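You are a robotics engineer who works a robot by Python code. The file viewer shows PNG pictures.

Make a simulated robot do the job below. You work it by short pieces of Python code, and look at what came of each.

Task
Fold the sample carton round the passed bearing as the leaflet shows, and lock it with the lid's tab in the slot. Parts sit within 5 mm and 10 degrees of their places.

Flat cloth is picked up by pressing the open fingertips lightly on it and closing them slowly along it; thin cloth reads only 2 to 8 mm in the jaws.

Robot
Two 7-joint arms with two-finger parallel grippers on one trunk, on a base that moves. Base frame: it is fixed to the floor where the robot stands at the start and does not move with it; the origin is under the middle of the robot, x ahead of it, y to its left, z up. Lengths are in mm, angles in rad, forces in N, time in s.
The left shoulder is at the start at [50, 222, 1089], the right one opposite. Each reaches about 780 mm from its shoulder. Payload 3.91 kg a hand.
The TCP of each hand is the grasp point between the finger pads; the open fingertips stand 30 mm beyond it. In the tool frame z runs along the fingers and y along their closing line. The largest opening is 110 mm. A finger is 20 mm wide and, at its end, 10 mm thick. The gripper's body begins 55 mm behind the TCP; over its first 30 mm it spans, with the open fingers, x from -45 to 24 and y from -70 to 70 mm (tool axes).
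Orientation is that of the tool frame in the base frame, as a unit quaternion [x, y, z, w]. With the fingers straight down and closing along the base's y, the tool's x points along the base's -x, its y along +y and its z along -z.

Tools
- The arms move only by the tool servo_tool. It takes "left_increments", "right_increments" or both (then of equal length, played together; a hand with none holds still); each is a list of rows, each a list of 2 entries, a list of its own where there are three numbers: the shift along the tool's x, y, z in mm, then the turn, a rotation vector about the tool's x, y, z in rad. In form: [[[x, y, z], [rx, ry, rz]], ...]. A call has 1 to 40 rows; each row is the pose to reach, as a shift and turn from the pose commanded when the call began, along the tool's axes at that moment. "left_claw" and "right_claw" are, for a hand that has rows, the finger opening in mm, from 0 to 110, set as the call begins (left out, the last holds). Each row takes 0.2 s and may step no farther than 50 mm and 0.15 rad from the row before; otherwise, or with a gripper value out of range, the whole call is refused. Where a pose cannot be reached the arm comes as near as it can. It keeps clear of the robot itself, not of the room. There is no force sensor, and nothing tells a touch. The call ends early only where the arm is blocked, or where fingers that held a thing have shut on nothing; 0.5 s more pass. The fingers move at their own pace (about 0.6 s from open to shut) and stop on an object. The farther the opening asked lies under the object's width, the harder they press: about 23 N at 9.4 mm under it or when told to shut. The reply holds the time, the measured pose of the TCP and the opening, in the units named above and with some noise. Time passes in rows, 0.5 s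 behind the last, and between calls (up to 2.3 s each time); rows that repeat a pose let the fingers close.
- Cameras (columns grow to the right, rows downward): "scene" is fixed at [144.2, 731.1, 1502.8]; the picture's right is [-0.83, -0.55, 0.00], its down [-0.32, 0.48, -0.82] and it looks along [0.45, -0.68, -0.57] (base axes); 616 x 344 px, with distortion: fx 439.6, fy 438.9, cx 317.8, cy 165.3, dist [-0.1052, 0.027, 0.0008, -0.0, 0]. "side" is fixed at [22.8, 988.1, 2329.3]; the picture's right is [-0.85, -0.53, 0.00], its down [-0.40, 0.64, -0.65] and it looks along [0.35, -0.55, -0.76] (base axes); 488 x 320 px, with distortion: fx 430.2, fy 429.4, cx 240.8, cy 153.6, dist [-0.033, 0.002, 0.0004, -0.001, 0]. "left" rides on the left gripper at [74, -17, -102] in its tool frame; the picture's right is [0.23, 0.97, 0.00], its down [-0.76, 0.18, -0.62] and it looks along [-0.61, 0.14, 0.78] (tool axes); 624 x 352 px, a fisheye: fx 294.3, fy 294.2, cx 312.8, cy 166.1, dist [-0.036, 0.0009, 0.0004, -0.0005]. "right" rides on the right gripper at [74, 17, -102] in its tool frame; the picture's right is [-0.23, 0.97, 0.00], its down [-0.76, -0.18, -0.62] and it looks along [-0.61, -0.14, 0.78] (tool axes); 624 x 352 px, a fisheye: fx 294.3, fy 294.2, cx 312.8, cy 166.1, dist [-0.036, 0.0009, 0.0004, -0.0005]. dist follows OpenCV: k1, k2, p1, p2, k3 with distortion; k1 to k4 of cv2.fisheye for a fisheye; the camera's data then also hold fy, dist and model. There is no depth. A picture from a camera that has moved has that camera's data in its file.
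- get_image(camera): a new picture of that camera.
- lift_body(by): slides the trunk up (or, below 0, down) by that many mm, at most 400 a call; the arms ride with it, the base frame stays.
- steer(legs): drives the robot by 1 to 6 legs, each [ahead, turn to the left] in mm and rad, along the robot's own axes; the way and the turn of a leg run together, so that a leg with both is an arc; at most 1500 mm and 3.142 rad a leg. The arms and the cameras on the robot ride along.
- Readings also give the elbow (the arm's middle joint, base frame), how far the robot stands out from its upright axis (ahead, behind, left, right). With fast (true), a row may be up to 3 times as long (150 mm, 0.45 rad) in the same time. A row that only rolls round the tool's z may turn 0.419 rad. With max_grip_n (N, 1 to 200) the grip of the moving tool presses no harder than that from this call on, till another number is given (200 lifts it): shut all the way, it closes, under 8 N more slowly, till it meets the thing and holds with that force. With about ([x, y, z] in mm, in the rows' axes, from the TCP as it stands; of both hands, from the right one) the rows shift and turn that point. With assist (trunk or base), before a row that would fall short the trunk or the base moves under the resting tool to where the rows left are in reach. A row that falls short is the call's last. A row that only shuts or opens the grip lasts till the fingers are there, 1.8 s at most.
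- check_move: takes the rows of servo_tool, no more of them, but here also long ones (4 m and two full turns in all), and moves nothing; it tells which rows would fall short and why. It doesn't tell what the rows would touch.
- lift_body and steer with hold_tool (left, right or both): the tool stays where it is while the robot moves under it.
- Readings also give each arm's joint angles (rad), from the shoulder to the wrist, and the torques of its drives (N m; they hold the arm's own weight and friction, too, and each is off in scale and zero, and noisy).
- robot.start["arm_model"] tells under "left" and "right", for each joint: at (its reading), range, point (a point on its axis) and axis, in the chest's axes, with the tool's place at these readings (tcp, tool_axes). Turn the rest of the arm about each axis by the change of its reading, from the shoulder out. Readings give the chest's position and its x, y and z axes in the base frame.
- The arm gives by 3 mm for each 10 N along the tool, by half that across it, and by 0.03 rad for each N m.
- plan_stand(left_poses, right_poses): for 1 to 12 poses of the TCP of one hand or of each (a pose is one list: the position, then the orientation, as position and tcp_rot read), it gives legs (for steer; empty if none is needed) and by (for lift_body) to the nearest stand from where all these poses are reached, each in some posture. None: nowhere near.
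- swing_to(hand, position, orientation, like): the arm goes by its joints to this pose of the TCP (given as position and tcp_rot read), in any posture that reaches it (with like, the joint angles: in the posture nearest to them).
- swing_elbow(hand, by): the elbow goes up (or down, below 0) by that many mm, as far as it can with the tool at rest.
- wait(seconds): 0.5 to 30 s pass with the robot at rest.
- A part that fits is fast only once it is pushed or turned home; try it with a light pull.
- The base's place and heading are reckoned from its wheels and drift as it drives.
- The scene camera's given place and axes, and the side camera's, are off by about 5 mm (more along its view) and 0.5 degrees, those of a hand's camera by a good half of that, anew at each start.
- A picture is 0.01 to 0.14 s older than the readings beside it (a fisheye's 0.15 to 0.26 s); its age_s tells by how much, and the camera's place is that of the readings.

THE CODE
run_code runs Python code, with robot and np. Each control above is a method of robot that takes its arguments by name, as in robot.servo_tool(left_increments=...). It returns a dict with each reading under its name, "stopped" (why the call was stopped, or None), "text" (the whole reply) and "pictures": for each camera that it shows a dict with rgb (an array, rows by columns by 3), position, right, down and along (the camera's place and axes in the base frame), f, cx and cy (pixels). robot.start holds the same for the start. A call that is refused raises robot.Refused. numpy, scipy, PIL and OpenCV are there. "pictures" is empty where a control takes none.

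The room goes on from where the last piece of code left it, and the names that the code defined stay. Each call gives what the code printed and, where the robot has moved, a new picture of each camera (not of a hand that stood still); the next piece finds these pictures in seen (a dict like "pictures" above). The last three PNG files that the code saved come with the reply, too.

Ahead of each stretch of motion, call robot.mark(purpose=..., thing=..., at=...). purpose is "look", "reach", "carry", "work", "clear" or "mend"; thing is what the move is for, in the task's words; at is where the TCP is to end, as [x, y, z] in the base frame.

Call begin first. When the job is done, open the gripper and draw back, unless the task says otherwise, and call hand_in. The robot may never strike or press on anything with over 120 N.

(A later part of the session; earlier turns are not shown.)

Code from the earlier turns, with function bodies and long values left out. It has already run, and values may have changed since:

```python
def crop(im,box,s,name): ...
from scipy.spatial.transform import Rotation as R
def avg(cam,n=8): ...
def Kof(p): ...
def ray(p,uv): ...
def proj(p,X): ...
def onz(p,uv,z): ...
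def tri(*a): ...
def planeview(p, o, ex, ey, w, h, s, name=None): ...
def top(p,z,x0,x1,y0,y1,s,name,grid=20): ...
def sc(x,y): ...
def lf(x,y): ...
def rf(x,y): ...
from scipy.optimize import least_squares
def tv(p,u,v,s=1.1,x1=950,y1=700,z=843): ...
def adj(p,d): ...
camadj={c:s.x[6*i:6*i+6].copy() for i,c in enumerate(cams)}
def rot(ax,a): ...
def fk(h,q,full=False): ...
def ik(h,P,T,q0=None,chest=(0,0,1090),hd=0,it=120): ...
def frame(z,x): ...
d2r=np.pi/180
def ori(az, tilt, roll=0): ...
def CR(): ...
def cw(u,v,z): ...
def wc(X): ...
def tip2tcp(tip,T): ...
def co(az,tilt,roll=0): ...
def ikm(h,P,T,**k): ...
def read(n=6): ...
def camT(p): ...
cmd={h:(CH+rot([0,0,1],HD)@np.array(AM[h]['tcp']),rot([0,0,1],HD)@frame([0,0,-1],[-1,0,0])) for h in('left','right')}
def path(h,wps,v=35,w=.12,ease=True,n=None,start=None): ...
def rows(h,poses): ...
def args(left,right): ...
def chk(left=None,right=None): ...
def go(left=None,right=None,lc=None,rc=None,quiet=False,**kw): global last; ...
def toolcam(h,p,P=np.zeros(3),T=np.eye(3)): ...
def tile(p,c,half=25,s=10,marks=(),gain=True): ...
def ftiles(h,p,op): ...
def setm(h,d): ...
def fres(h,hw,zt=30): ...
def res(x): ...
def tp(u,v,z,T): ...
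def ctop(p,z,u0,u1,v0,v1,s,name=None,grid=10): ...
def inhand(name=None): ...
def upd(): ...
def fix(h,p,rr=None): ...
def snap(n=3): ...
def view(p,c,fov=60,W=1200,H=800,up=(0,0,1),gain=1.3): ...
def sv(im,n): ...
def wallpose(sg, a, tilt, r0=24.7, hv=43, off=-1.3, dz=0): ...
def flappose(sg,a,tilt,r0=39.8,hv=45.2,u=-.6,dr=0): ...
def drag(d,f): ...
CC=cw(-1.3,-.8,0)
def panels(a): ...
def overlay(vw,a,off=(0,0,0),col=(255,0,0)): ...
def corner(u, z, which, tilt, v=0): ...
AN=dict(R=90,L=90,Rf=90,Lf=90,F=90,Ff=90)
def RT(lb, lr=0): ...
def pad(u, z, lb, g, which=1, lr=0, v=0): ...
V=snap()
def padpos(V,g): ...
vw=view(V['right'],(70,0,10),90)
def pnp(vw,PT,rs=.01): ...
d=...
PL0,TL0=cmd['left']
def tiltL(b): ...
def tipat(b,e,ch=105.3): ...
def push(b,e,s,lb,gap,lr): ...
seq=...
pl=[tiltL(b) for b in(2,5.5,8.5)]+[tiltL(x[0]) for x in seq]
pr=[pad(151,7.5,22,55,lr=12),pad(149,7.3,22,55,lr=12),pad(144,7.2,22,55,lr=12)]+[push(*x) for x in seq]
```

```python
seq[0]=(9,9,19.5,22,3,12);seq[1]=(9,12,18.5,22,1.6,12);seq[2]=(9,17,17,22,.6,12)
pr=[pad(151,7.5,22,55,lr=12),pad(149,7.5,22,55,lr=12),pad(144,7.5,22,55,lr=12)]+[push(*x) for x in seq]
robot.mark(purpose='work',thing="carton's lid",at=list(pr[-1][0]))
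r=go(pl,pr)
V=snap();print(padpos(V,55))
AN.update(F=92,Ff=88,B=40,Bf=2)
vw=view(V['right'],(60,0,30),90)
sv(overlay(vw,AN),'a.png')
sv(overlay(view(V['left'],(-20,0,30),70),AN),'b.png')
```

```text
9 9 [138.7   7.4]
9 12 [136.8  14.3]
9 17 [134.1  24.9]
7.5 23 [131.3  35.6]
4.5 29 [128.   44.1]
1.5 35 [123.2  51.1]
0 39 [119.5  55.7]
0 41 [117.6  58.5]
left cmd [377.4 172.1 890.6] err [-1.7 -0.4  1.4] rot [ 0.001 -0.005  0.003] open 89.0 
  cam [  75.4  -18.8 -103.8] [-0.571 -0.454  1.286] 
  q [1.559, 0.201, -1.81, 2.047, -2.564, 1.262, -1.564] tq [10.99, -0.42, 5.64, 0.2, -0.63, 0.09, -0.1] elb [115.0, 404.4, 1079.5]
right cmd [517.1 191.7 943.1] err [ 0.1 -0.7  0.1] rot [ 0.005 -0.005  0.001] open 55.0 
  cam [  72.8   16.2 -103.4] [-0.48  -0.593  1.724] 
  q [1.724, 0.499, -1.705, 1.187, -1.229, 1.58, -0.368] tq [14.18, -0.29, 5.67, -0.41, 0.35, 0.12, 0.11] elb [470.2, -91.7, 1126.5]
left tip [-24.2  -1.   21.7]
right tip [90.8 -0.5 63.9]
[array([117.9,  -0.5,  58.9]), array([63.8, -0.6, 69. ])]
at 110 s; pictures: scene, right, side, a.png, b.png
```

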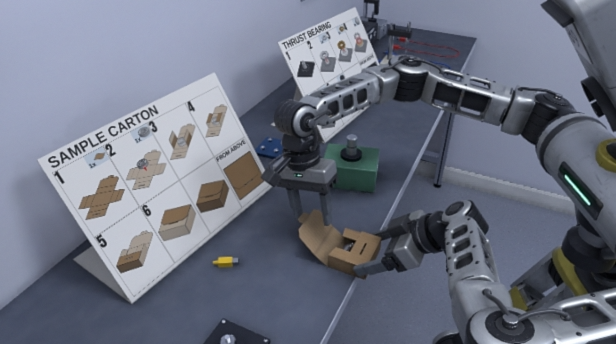

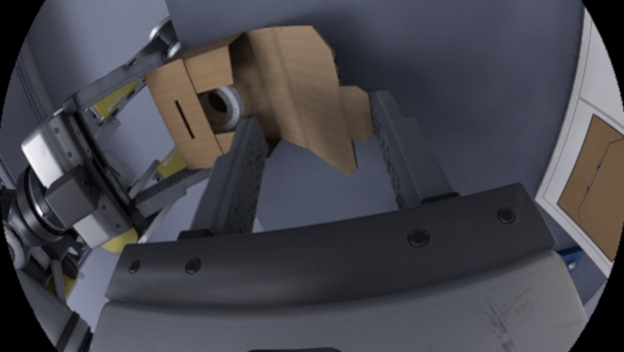

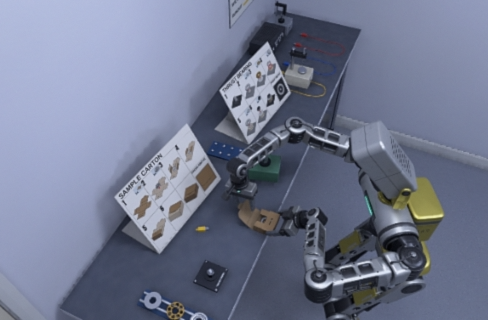

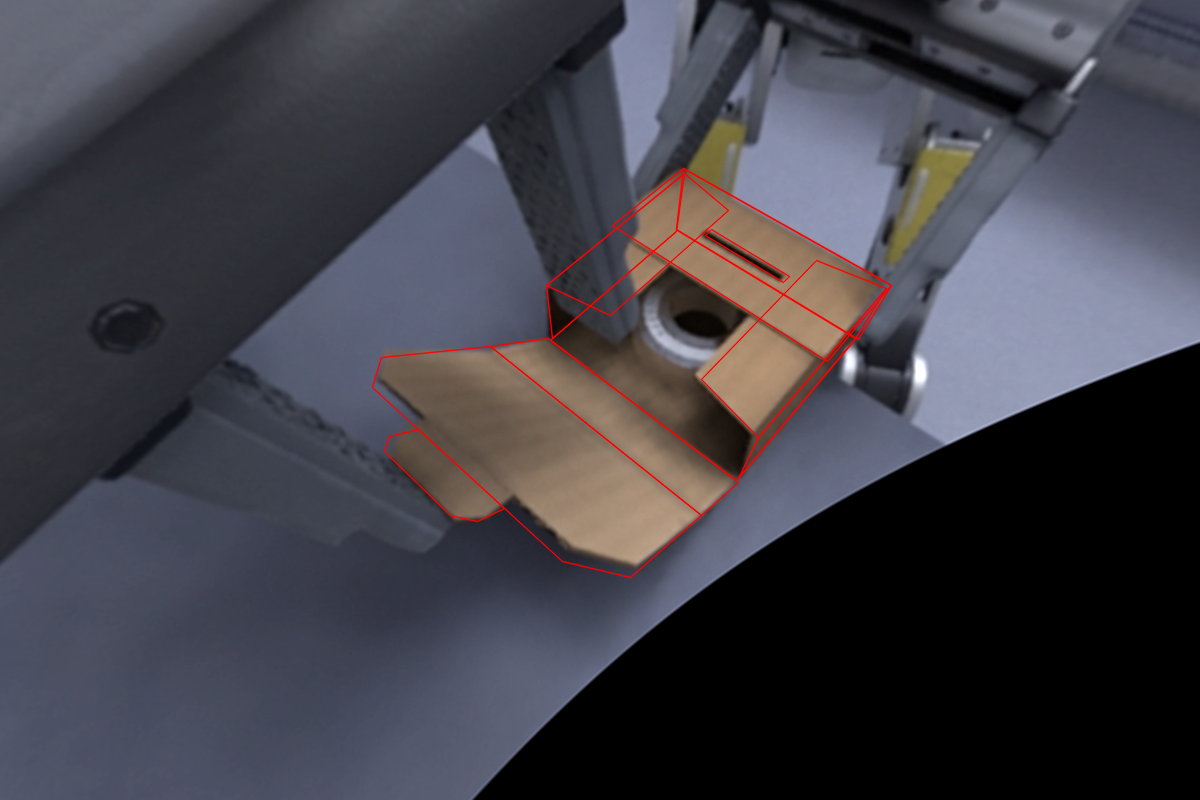

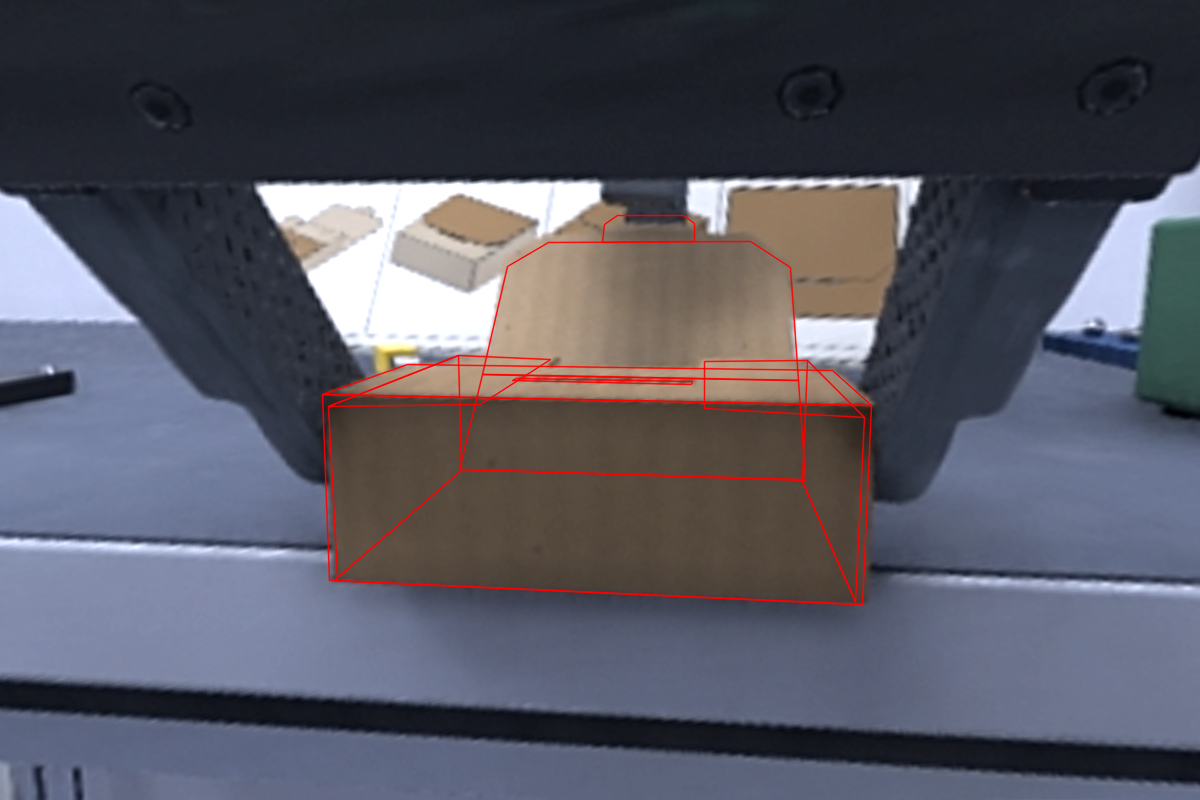

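```python
def chainpt(k,s,v,w,f,t,side=0):
    # k: 0 wall,1 lid,2 tab ; side: +1 inner face, -1 outer face
    o=np.array([40,0,.75]);a=0
    for i,(ang,ln) in enumerate(((w,34),(f,58),(t,13.3))):
        a+=ang*d2r;d=np.array([np.cos(a),0,np.sin(a)]);n=np.array([-np.sin(a),0,np.cos(a)])
        if i==k:return o+d*s+[0,v,0]+n*side*.75
        o=o+d*ln
def fitang(obs,x0,so=1.5):
    # obs: list of (view,[(spec,uv)]) ; spec=(k,s,v,side) or fixed xyz
    def res(x):
        r=[]
        for i,(vw,PT) in enumerate(obs):
            d=x[3+6*i:9+6*i];Q=R.from_rotvec(d[3:]).as_matrix()
            for sp,uv in PT:
                X=chainpt(sp[0],sp[1],sp[2],*x[:3],sp[3]) if len(sp)==4 else np.array(sp,float)
                r+=list((proj(vw,cw(*(Q@X+d[:3])))-uv)/2)
            r+=list(d[:3]/so)+list(d[3:]/.008)
        return np.array(r)
    s=least_squares(res,np.r_[x0,np.zeros(6*len(obs))],x_scale='jac');sd=np.sqrt(np.diag(np.linalg.inv(s.jac.T@s.jac)))
    x=s.x;print('w,f,t',x[:3].round(1),'+-',sd[:3].round(1),'cost',round(s.cost,1));print(x[3:].reshape(-1,6))
    print('tab crease',chainpt(2,0,0,*x[:3]).round(1),'tip',chainpt(2,13.3,0,*x[:3]).round(1));return x
vl=view(V['left'],(-20,0,30),70)
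x=fitang([(vw,[((1,46,-45,1),(382,355)),((1,58,-33,1),(377,377)),((1,58,33,1),(568,546)),((1,46,45,1),(637,566)),((2,0,15,1),(515,496)),((2,13.3,-11,1),(391,452)),((2,13.3,11,1),(452,517)),((2,9,15,1),(481,521)),((-39,45,33),(888,287)),((40,45,1),(739,480))]),
 (vl,[((1,58,-33,0),(753,234)),((2,13.3,-11,0),(688,222)),((-40,45,0),(329,578)),((-40,-45,0),(864,600))])],[40,4,-20])
AN.update(B=x[0],Bf=x[1],tab=x[2])
v2=view(V['right'],(105,0,62),60,up=(0,-1,0))
sv(overlay(v2,AN),'a.png')
```

```text
w,f,t [ 32.7  15.8 -27.1] +- [3.3 5.2 3.4] cost 14.7
[[ 0.02  -0.691 -0.809  0.004 -0.005  0.007]
 [-0.23  -0.427  1.191 -0.004  0.004 -0.007]]
tab crease [107.    0.   62.6] tip [119.4   0.   67.5]
at 110 s; pictures: a.png
```

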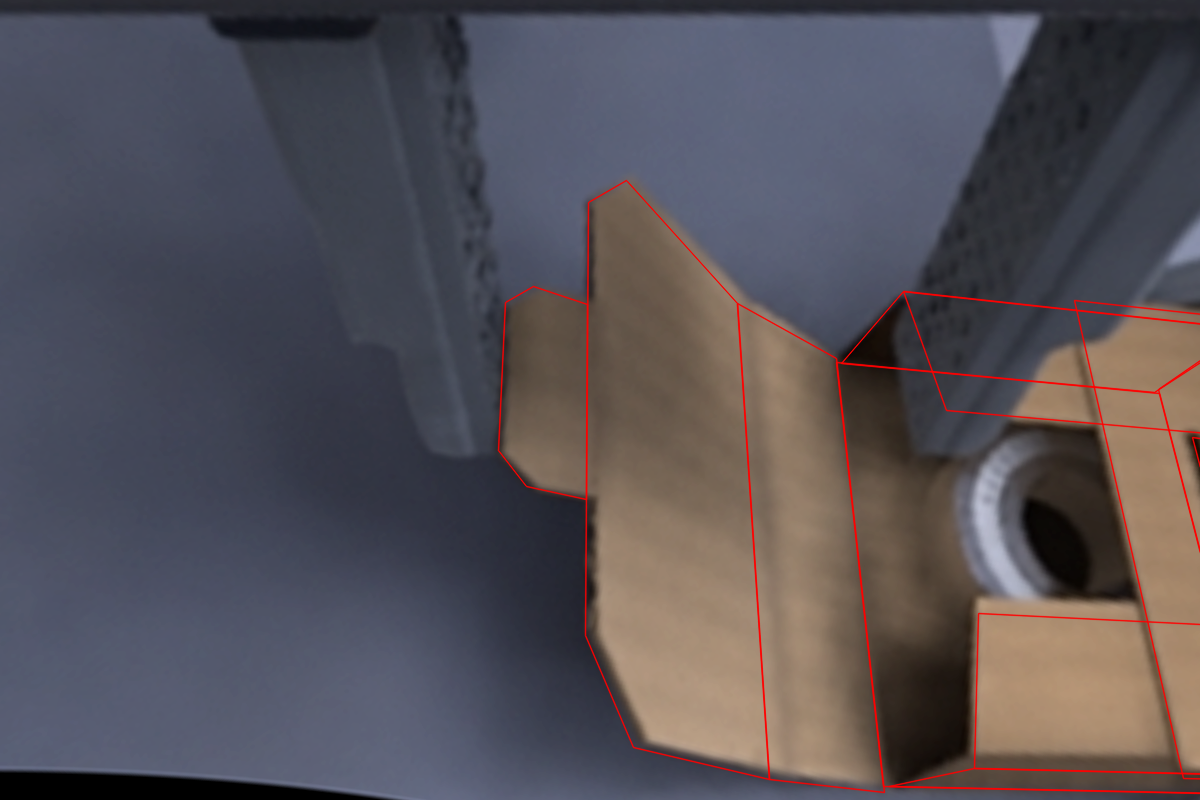

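```python
def ctr(u,z,lb,lr=0,v=0): return pad(u,z,lb,0,lr=lr,v=v)
robot.mark(purpose='reach',thing="lid's tab",at=list(ctr(112,63.6,22)[0]))
ps=path('right',[ctr(112,63.6,22)],n=4);chk(right=ps)
r=go(right=ps,quiet=True)
r=go(right=[cmd['right']],rc=17)
V=snap();print(padpos(V,17))
AN.update(B=39,Bf=6.5,tab=-25)
print(chainpt(2,0,0,39,6.5,-25))
v2=view(V['right'],(105,0,62),60,up=(0,-1,0))
sv(overlay(v2,AN),'a.png')
sv(overlay(view(V['left'],(100,0,55),30),AN),'b.png')
```

```text
every row is in reach
right cmd [543.5 197.2 941.4] err [ 0.6 -0.5  0.2] rot [ 0.    -0.004  0.   ] open 16.9 
  cam [  74.8   17.8 -104.1] [-0.482 -0.599  1.725] 
  q [1.662, 0.291, -1.693, 0.67, -1.138, 1.813, -0.637] tq [15.66, 0.26, 3.91, -0.61, 0.32, 0.23, 0.06] elb [450.4, -31.0, 1112.9]
left tip [-24.1  -0.9  21.7]
right tip [113.1  -0.   64. ]
[array([121. ,  -0. ,  60.9]), array([105.2,  -0.1,  67.2])]
[107.076   0.     63.515]
at 112 s; pictures: scene, right, side, a.png, b.png
```

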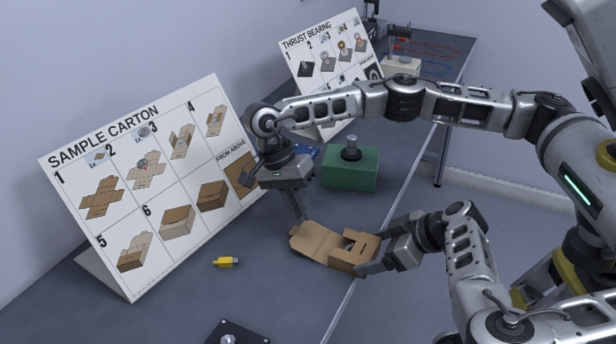

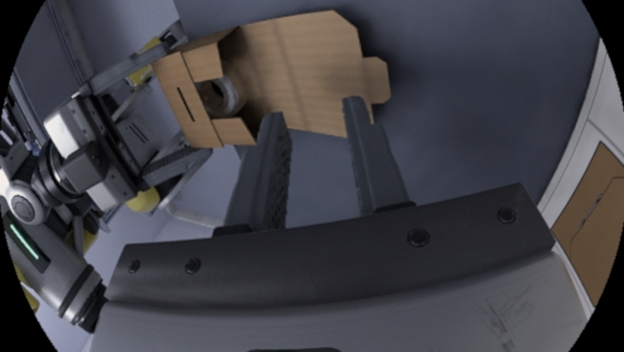

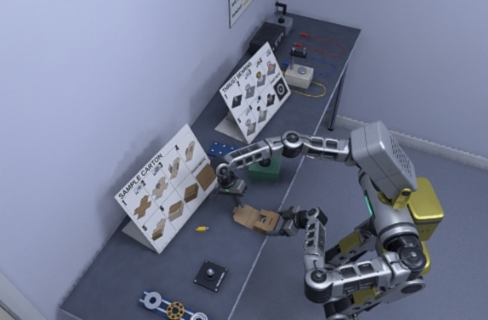

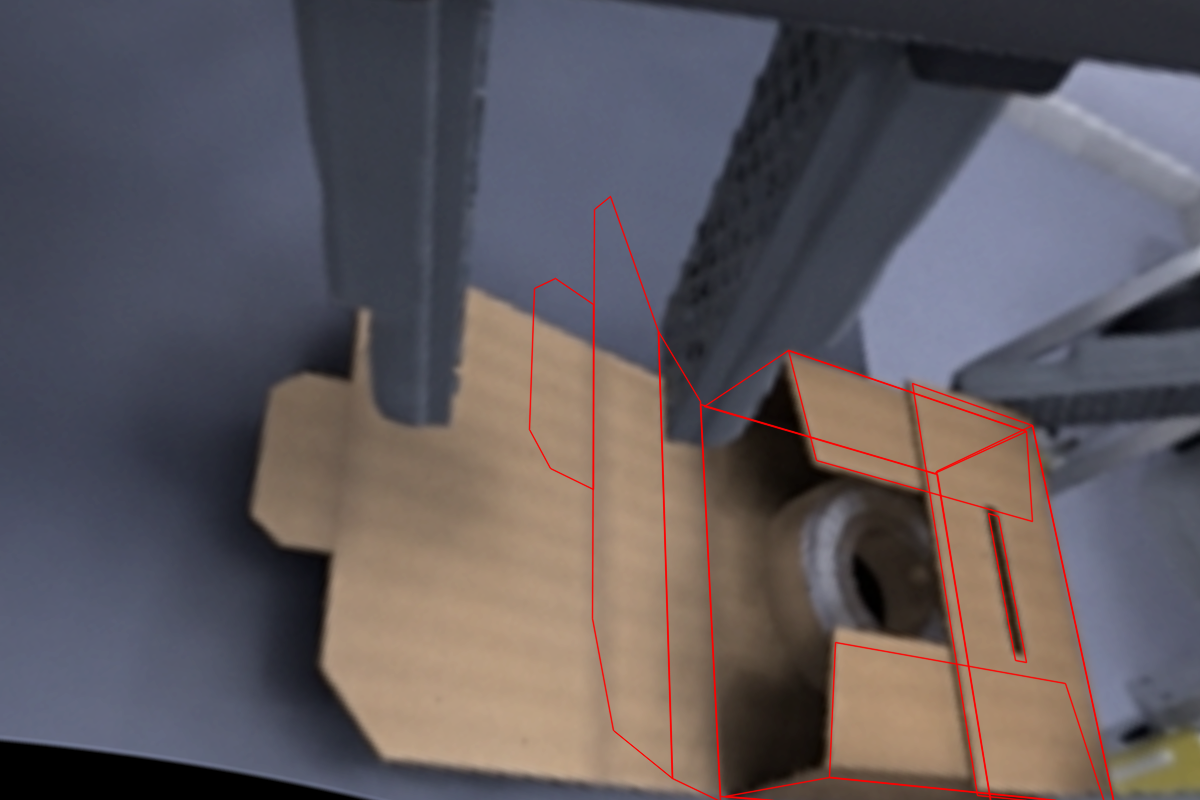

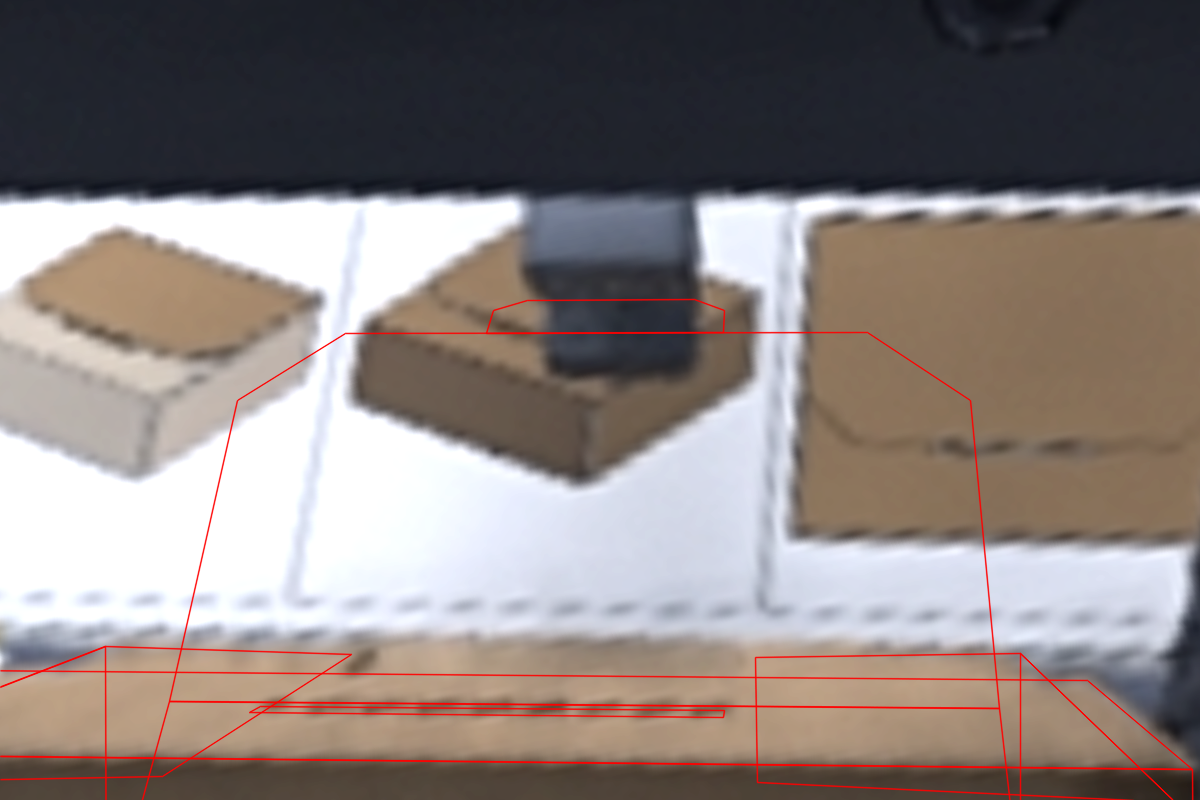

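```python
x=fitang([(v2,[((1,58,-33,1),(360,311)),((1,58,33,1),(320,662)),((1,46,45,1),(383,758)),((2,0,15,1),(332,551)),((2,0,-15,1),(350,380)),((2,13.3,-11,1),(272,388)),((2,13.3,11,1),(251,513)),((1,0,45,1),(603,779)),((38.8,-43,31.5),(790,353)),((38.8,43,31.5),(975,790))])],[14,3,-3],so=2.5)
def arc(a,r=97.5): return (40+r*np.cos(a*d2r),.75+r*np.sin(a*d2r))
print(arc(4))
```

```text
w,f,t [-10.8  19.7 -13.1] +- [1.2 1.5 2.3] cost 988.3
[[ 0.975  6.613 14.89   0.119 -0.056 -0.023]]
tab crease [130.7   0.    3.3] tip [144.    0.    2.3]
(np.float64(137.26249490033285), np.float64(7.551256190052217))
at 112 s; pictures: none, as the robot has not moved
```

```python
x=fitang([(v2,[((1,58,-33,1),(360,311)),((1,58,33,1),(320,662)),((1,46,45,1),(383,758)),((2,0,15,1),(332,551)),((2,0,-15,1),(350,380)),((2,13.3,-11,1),(272,388)),((2,13.3,11,1),(251,513)),((1,0,45,1),(603,779)),((38.8,-43,31.5),(790,353)),((-39,-45,33),(1030,422))])],[14,3,-3],so=2.5)
AN.update(B=x[0],Bf=x[1],tab=x[2])
sv(overlay(v2,AN),'a.png')
S5=adj(avg('scene',6),camadj['scene'])
sv(overlay(view(S5,(50,0,20),15),AN,(4.5,-1,-.5)),'b.png')
```

```text
w,f,t [10.9 -0.6 -9.4] +- [1.5 1.9 2.7] cost 24.6
[[-1.452 -1.15  -0.579  0.011 -0.001  0.005]]
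tab crease [130.4   0.   17.6] tip [143.7   0.   17.8]
at 112 s; pictures: a.png, b.png
```

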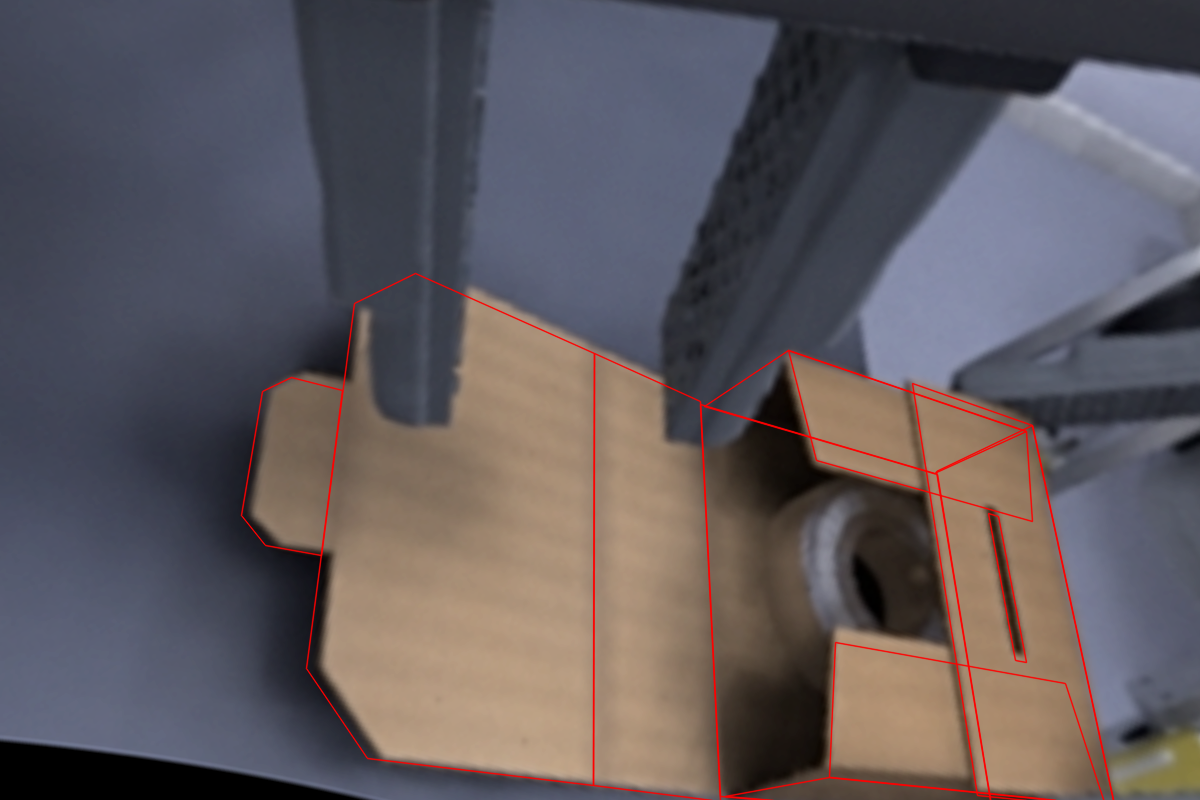

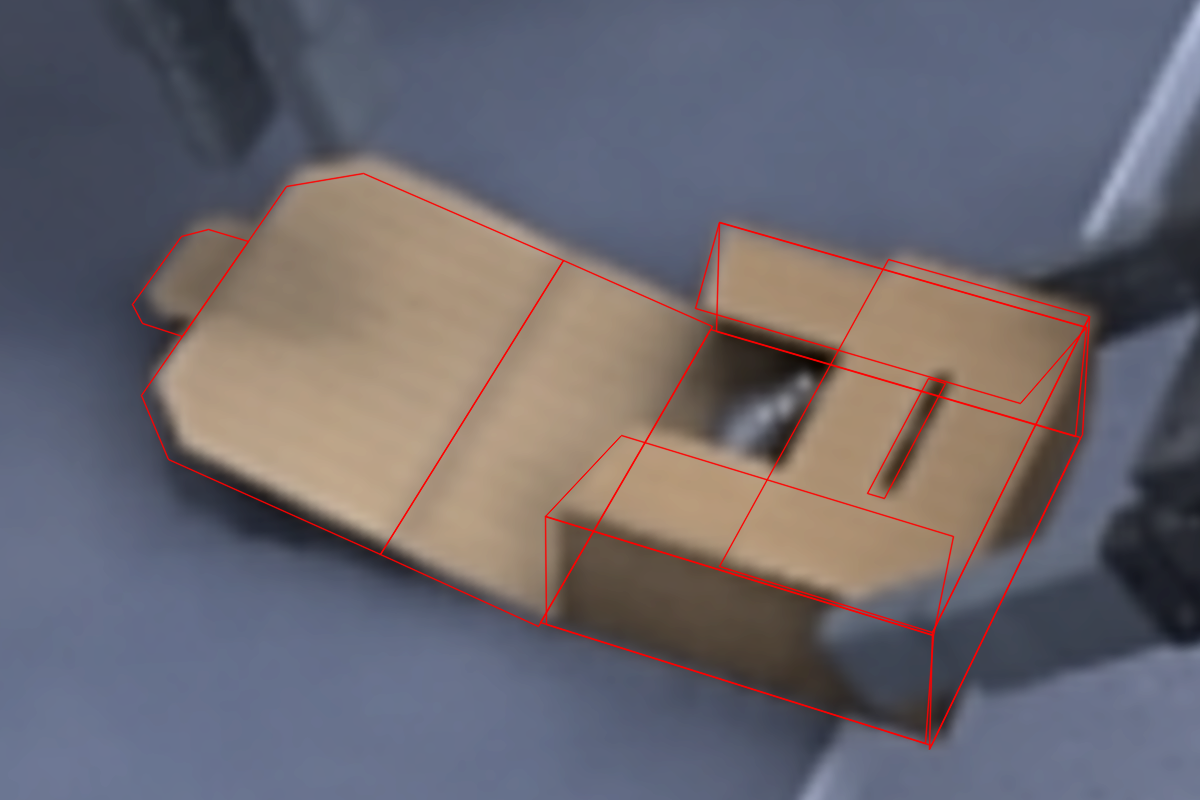

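```python
CC=cw(-1.3,-.8,0)
g=32
ps=path('right',[pad(146,34,22,g,lr=7),pad(147,16,22,g,lr=7),pad(145,7.5,22,g,lr=7)],v=16,ease=False)+[pad(141,6.3,22,g,lr=7)]
ps+=[pad(*arc(a,r_),lb,g,lr=lr) for a,r_,lb,lr in((5,99.6,22,7),(9,99.3,22,7),(14,98.9,22,6),(20,98.2,22,5),(27,97.4,21.5,4),(34,96.7,21,2),(39,96.3,20,1),(41,96.2,20,0))]
chk(right=ps)
robot.mark(purpose='mend',thing="carton's lid",at=list(ps[-1][0]))
r=go(right=ps,rc=g)
V=snap();print(padpos(V,g))
AN.update(B=33,Bf=14,tab=10)
v2=view(V['right'],(90,0,50),70,up=(0,-1,0));vl=view(V['left'],(100,0,55),30)
sv(overlay(v2,AN),'a.png');sv(overlay(vl,AN),'b.png')
```

```text
every row is in reach
right cmd [527.1 193.9 947.5] err [-0.8 -0.5  0.8] rot [ 0.004 -0.007  0.001] open 31.9 
  cam [  73.3   16.4 -104.7] [-0.485 -0.594  1.723] 
  q [1.684, 0.375, -1.677, 0.883, -1.152, 1.763, -0.52] tq [15.3, 0.05, 5.06, -0.71, 0.43, 0.3, 0.04] elb [461.9, -54.4, 1118.8]
left tip [-22.7  -0.1  21.7]
right tip [97.7 -0.4 70.4]
[array([112.8,  -0.4,  65. ]), array([82.6, -0.5, 75.7])]
at 115 s; pictures: scene, right, side, a.png, b.png
```

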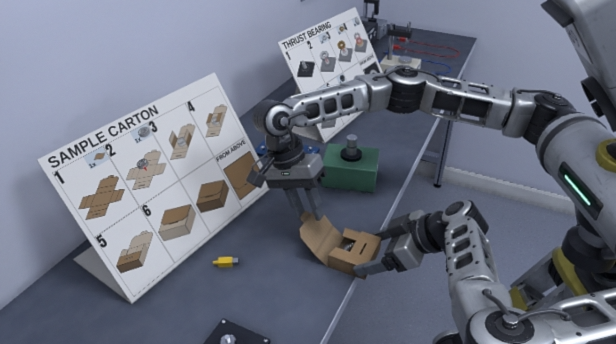

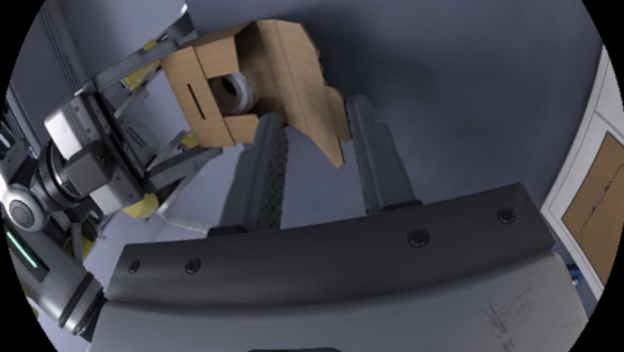

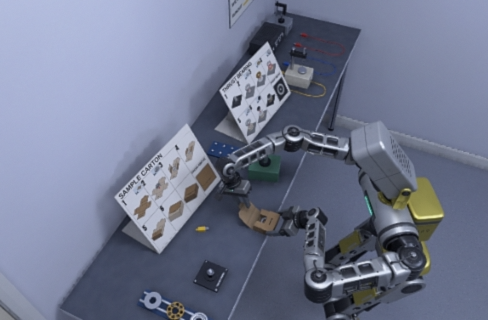

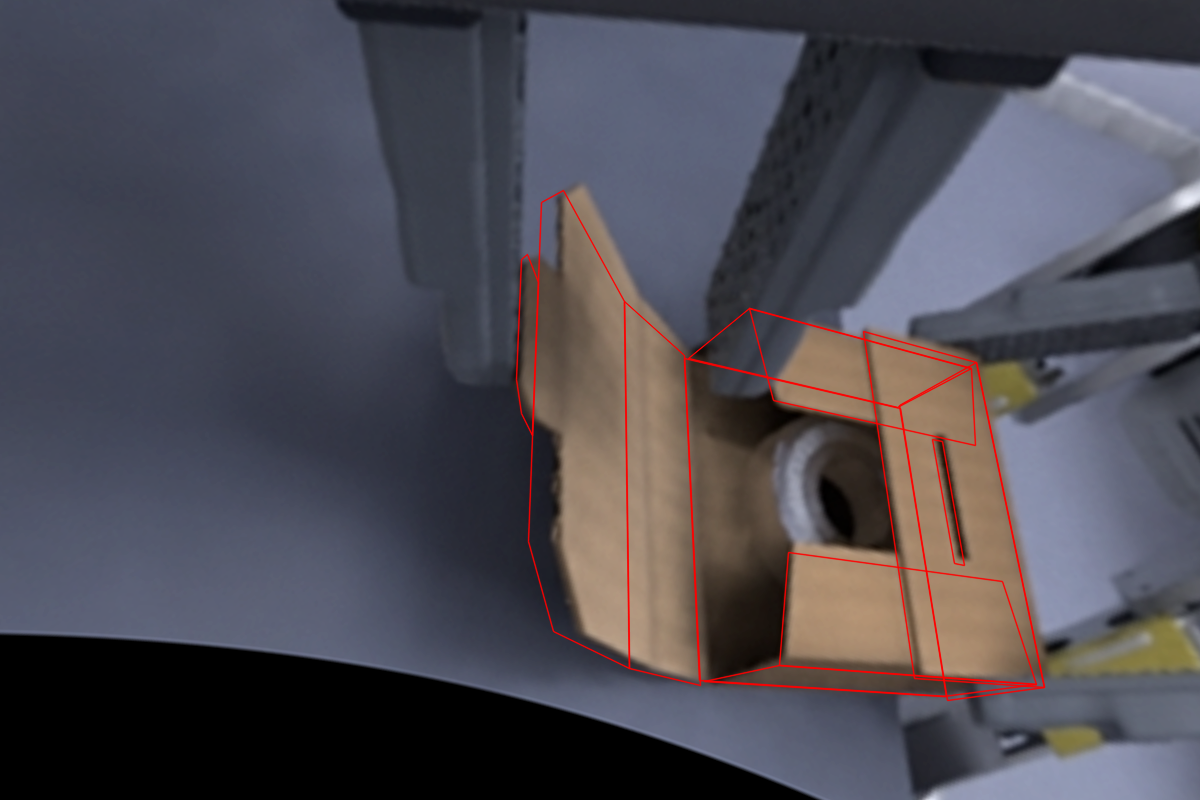

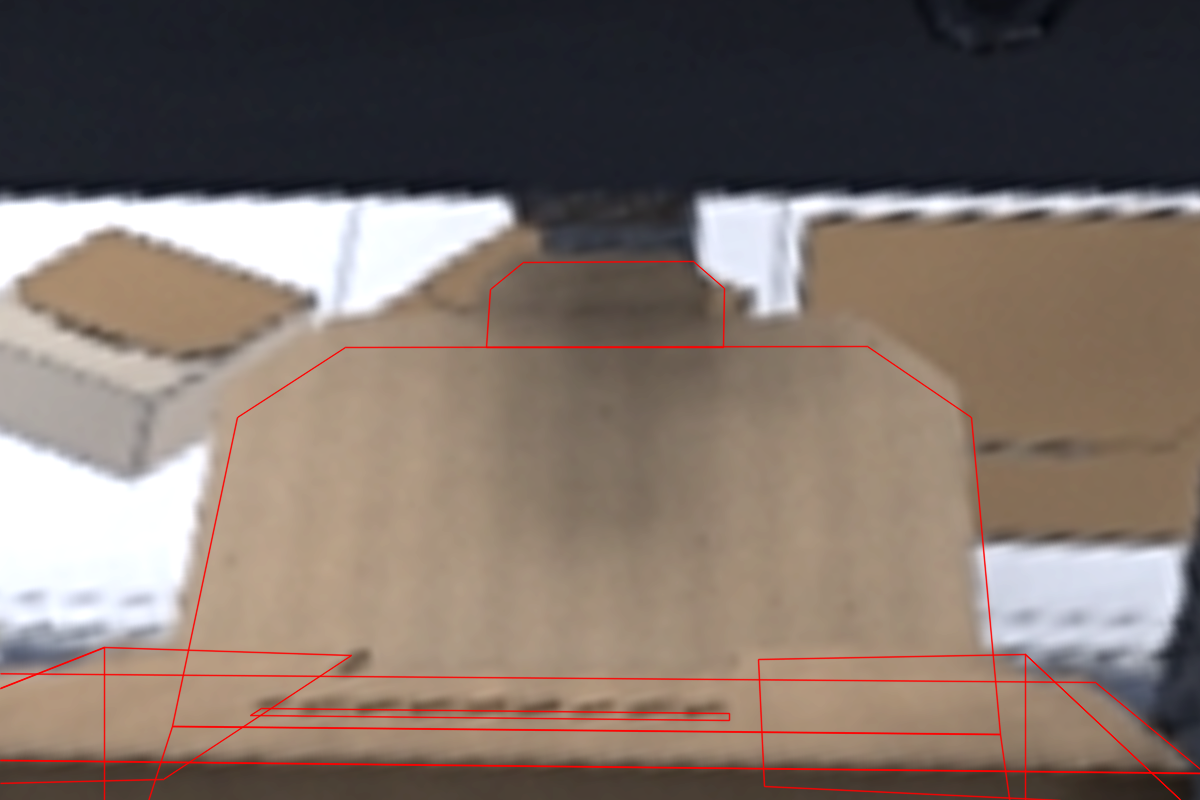

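```python
x=fitang([(v2,[((1,58,-33,1),(563,196)),((1,46,-45,1),(582,184)),((1,58,33,1),(559,541)),((1,46,45,1),(581,630)),((2,0,15,1),(562,431)),((2,13.3,-11,1),(525,260)),((2,13.3,11,1),(522,380)),((1,0,45,1),(650,672)),((-39,45,33),(1043,680)),((-39,-45,33),(977,360)),((39,44,1),(707,679))]),
(vl,[((1,58,-33,0),(862,316)),((1,46,-45,0),(962,385)),((1,58,33,0),(325,318)),((2,13.3,-11,0),(685,252))])],[42,5,-8],so=2)
AN.update(B=x[0],Bf=x[1],tab=x[2])
sv(overlay(v2,AN),'a.png')
```

```text
w,f,t [38.3  9.6 -8. ] +- [1.1 1.3 1.2] cost 13.1
[[-0.323 -0.674  0.055 -0.001 -0.001  0.01 ]
 [-2.381  1.131  0.419 -0.003 -0.001 -0.001]]
tab crease [105.6   0.   64.8] tip [115.8   0.   73.3]
at 115 s; pictures: a.png
```

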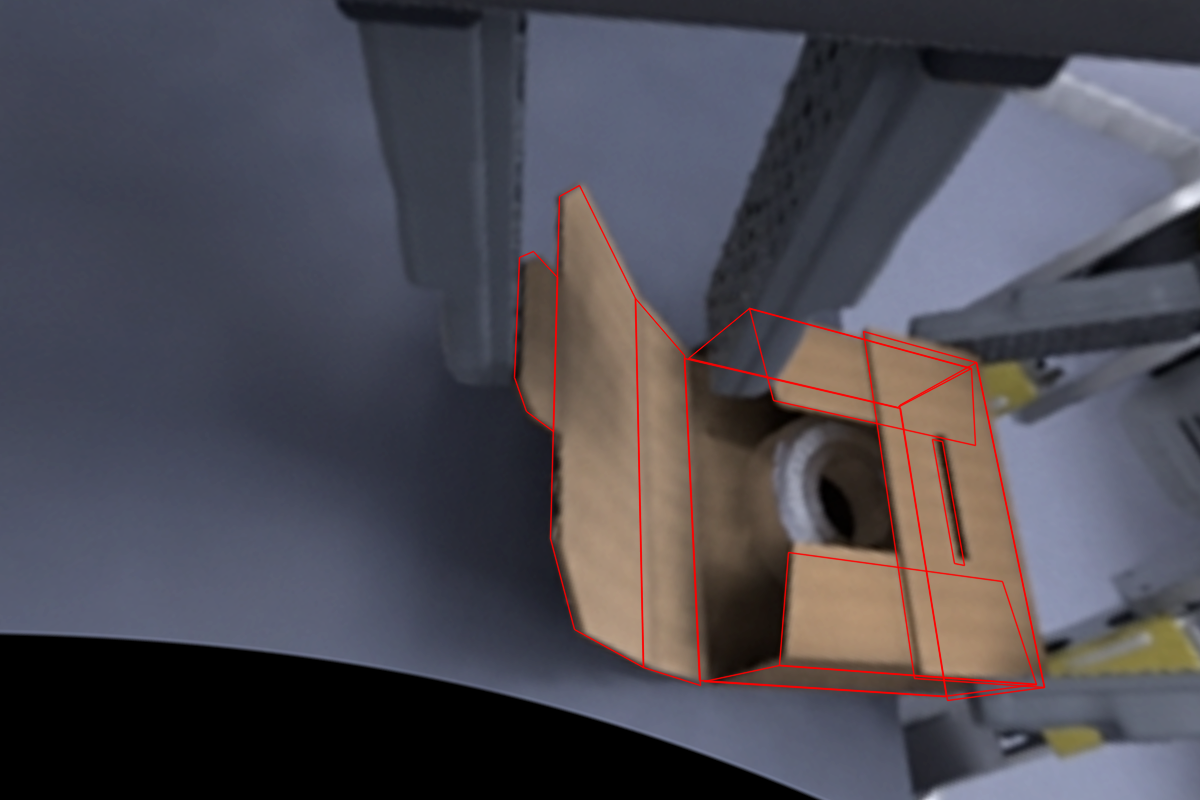

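```python
robot.mark(purpose='reach',thing="lid's tab",at=list(ctr(*arc(49,96),20)[0]))
r=go(right=[ctr(*arc(49.5,93),20),ctr(*arc(49,96),20,v=0.3)],rc=13,quiet=True)
r=go(right=[cmd['right']],rc=0,max_grip_n=12)
V=snap();print(padpos(V,1))
AN.update(B=43,Bf=9,tab=18)
v2=view(V['right'],(90,0,50),70,up=(0,-1,0));vl=view(V['left'],(100,0,55),30)
sv(overlay(v2,AN),'a.png');sv(overlay(vl,AN),'b.png')
```

```text
right cmd [532.4 195.  951.4] err [ 0.8 -0.3  0.1] rot [ 0.002 -0.003  0.002] open 0.7 
  cam [  73.3   18.  -104.2] [-0.479 -0.6    1.723] 
  q [1.688, 0.356, -1.676, 0.827, -1.152, 1.782, -0.548] tq [14.17, -0.91, 4.38, -0.68, 0.43, 0.34, 0.14] elb [455.3, -47.1, 1120.4]
left tip [-22.7  -0.   21.7]
right tip [104.2  -0.1  73.6]
[array([104.6,  -0.1,  73.5]), array([103.7,  -0.1,  73.8])]
at 117 s; pictures: scene, right, side, a.png, b.png
```

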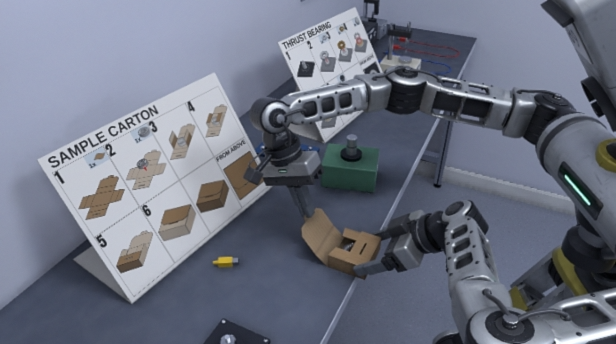

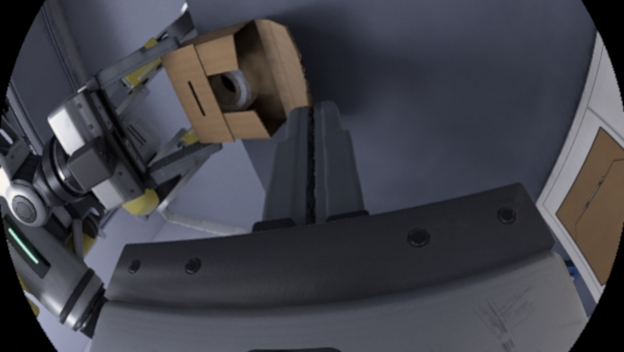

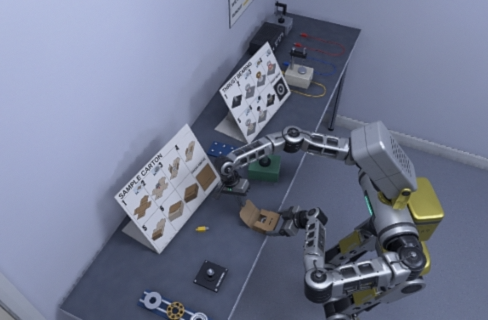

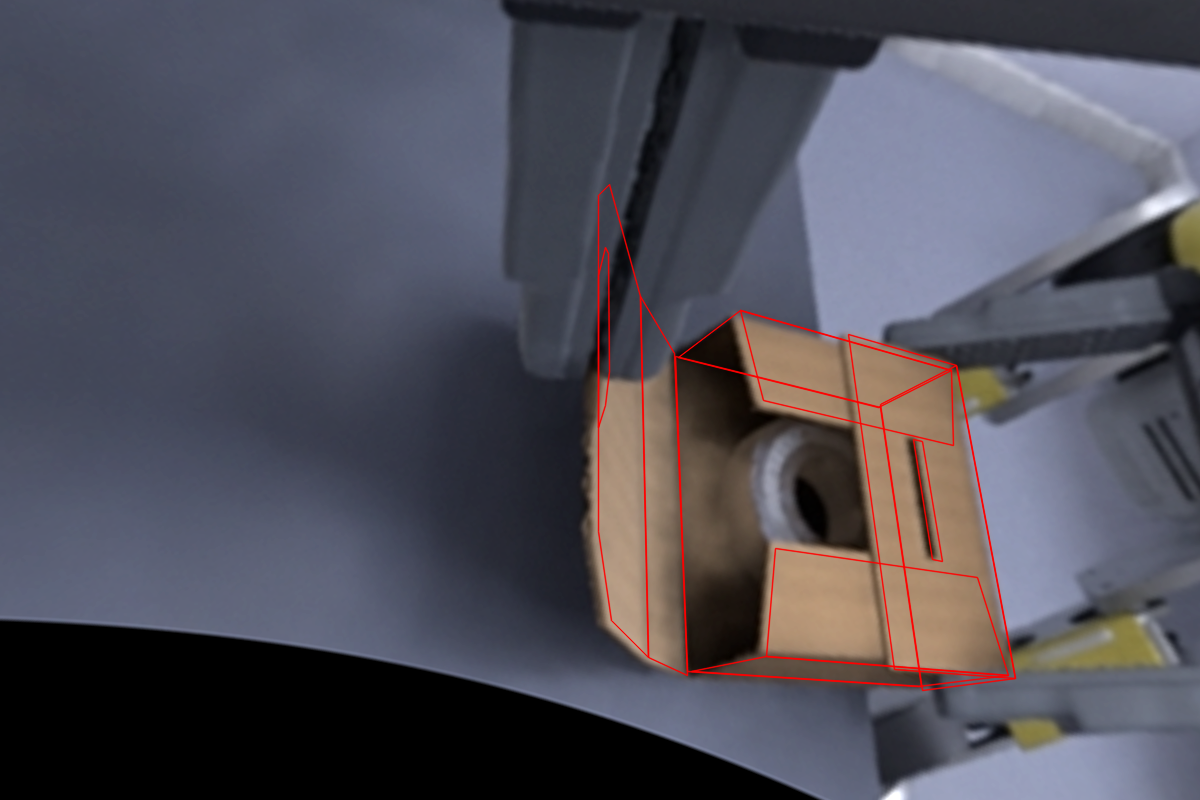

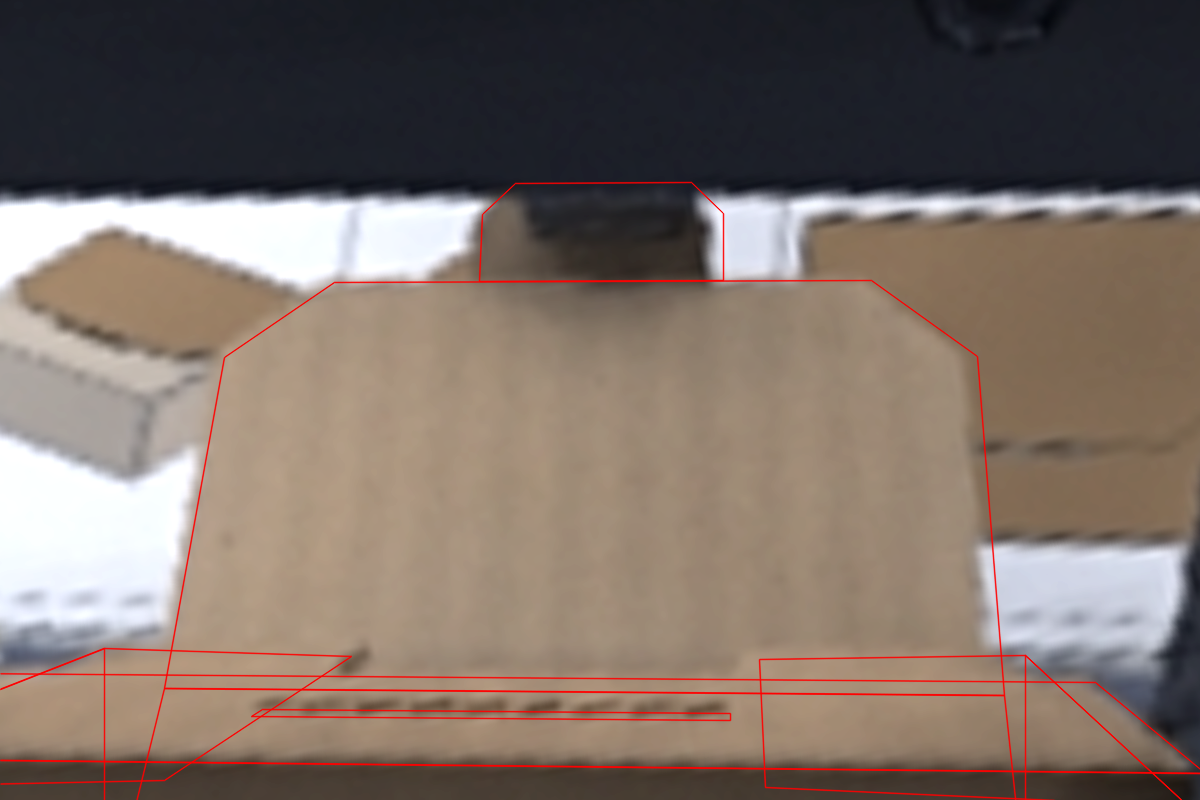

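```python
def tabpose(e,dirn,r_=90.8,m=5.3,fw=0):
    c=np.array(arc(e,r_));a=dirn*d2r
    p=c+m*np.array([np.cos(a),np.sin(a)])+fw*np.array([-np.sin(a),np.cos(a)])
    return ctr(p[0],p[1],90-dirn,v=.3)
ps=[tabpose(47.8+(13-47.8)*f,70+40*f) for f in(.05,.17,.33,.5,.67,.83,.95,1)]
chk(right=ps)
robot.mark(purpose='work',thing="lid's tab",at=list(ps[-1][0]))
r=go(right=ps)
V=snap();print(padpos(V,1))
AN.update(B=5,Bf=13,tab=92)
v2=view(V['right'],(100,0,20),70,up=(0,-1,0))
sv(overlay(v2,AN),'a.png')
def scv(c=(50,0,20),fov=15):
    return view(adj(avg('scene',6),camadj['scene']),c,fov,900,600)
sv(overlay(scv(),AN,(4.3,-1.5,-.5)),'b.png')
```

```text
every row is in reach
right cmd [535.6 195.5 904.3] err [1.2 0.5 1.8] rot [ 0.005 -0.013  0.006] open 0.6 
  cam [  73.5   18.2 -103.3] [-0.483 -0.585  1.726] 
  q [1.805, 0.517, -1.925, 1.543, -1.728, 1.325, 0.0] tq [12.44, -1.37, 5.63, -0.36, 0.46, 0.24, 0.09] elb [470.6, -99.5, 1143.4]
left tip [-22.9   0.   21.7]
right tip [128.9   0.8  27.9]
[array([129.3,   0.8,  28. ]), array([128.4,   0.8,  27.7])]
at 119 s; pictures: scene, right, side, a.png, b.png
```

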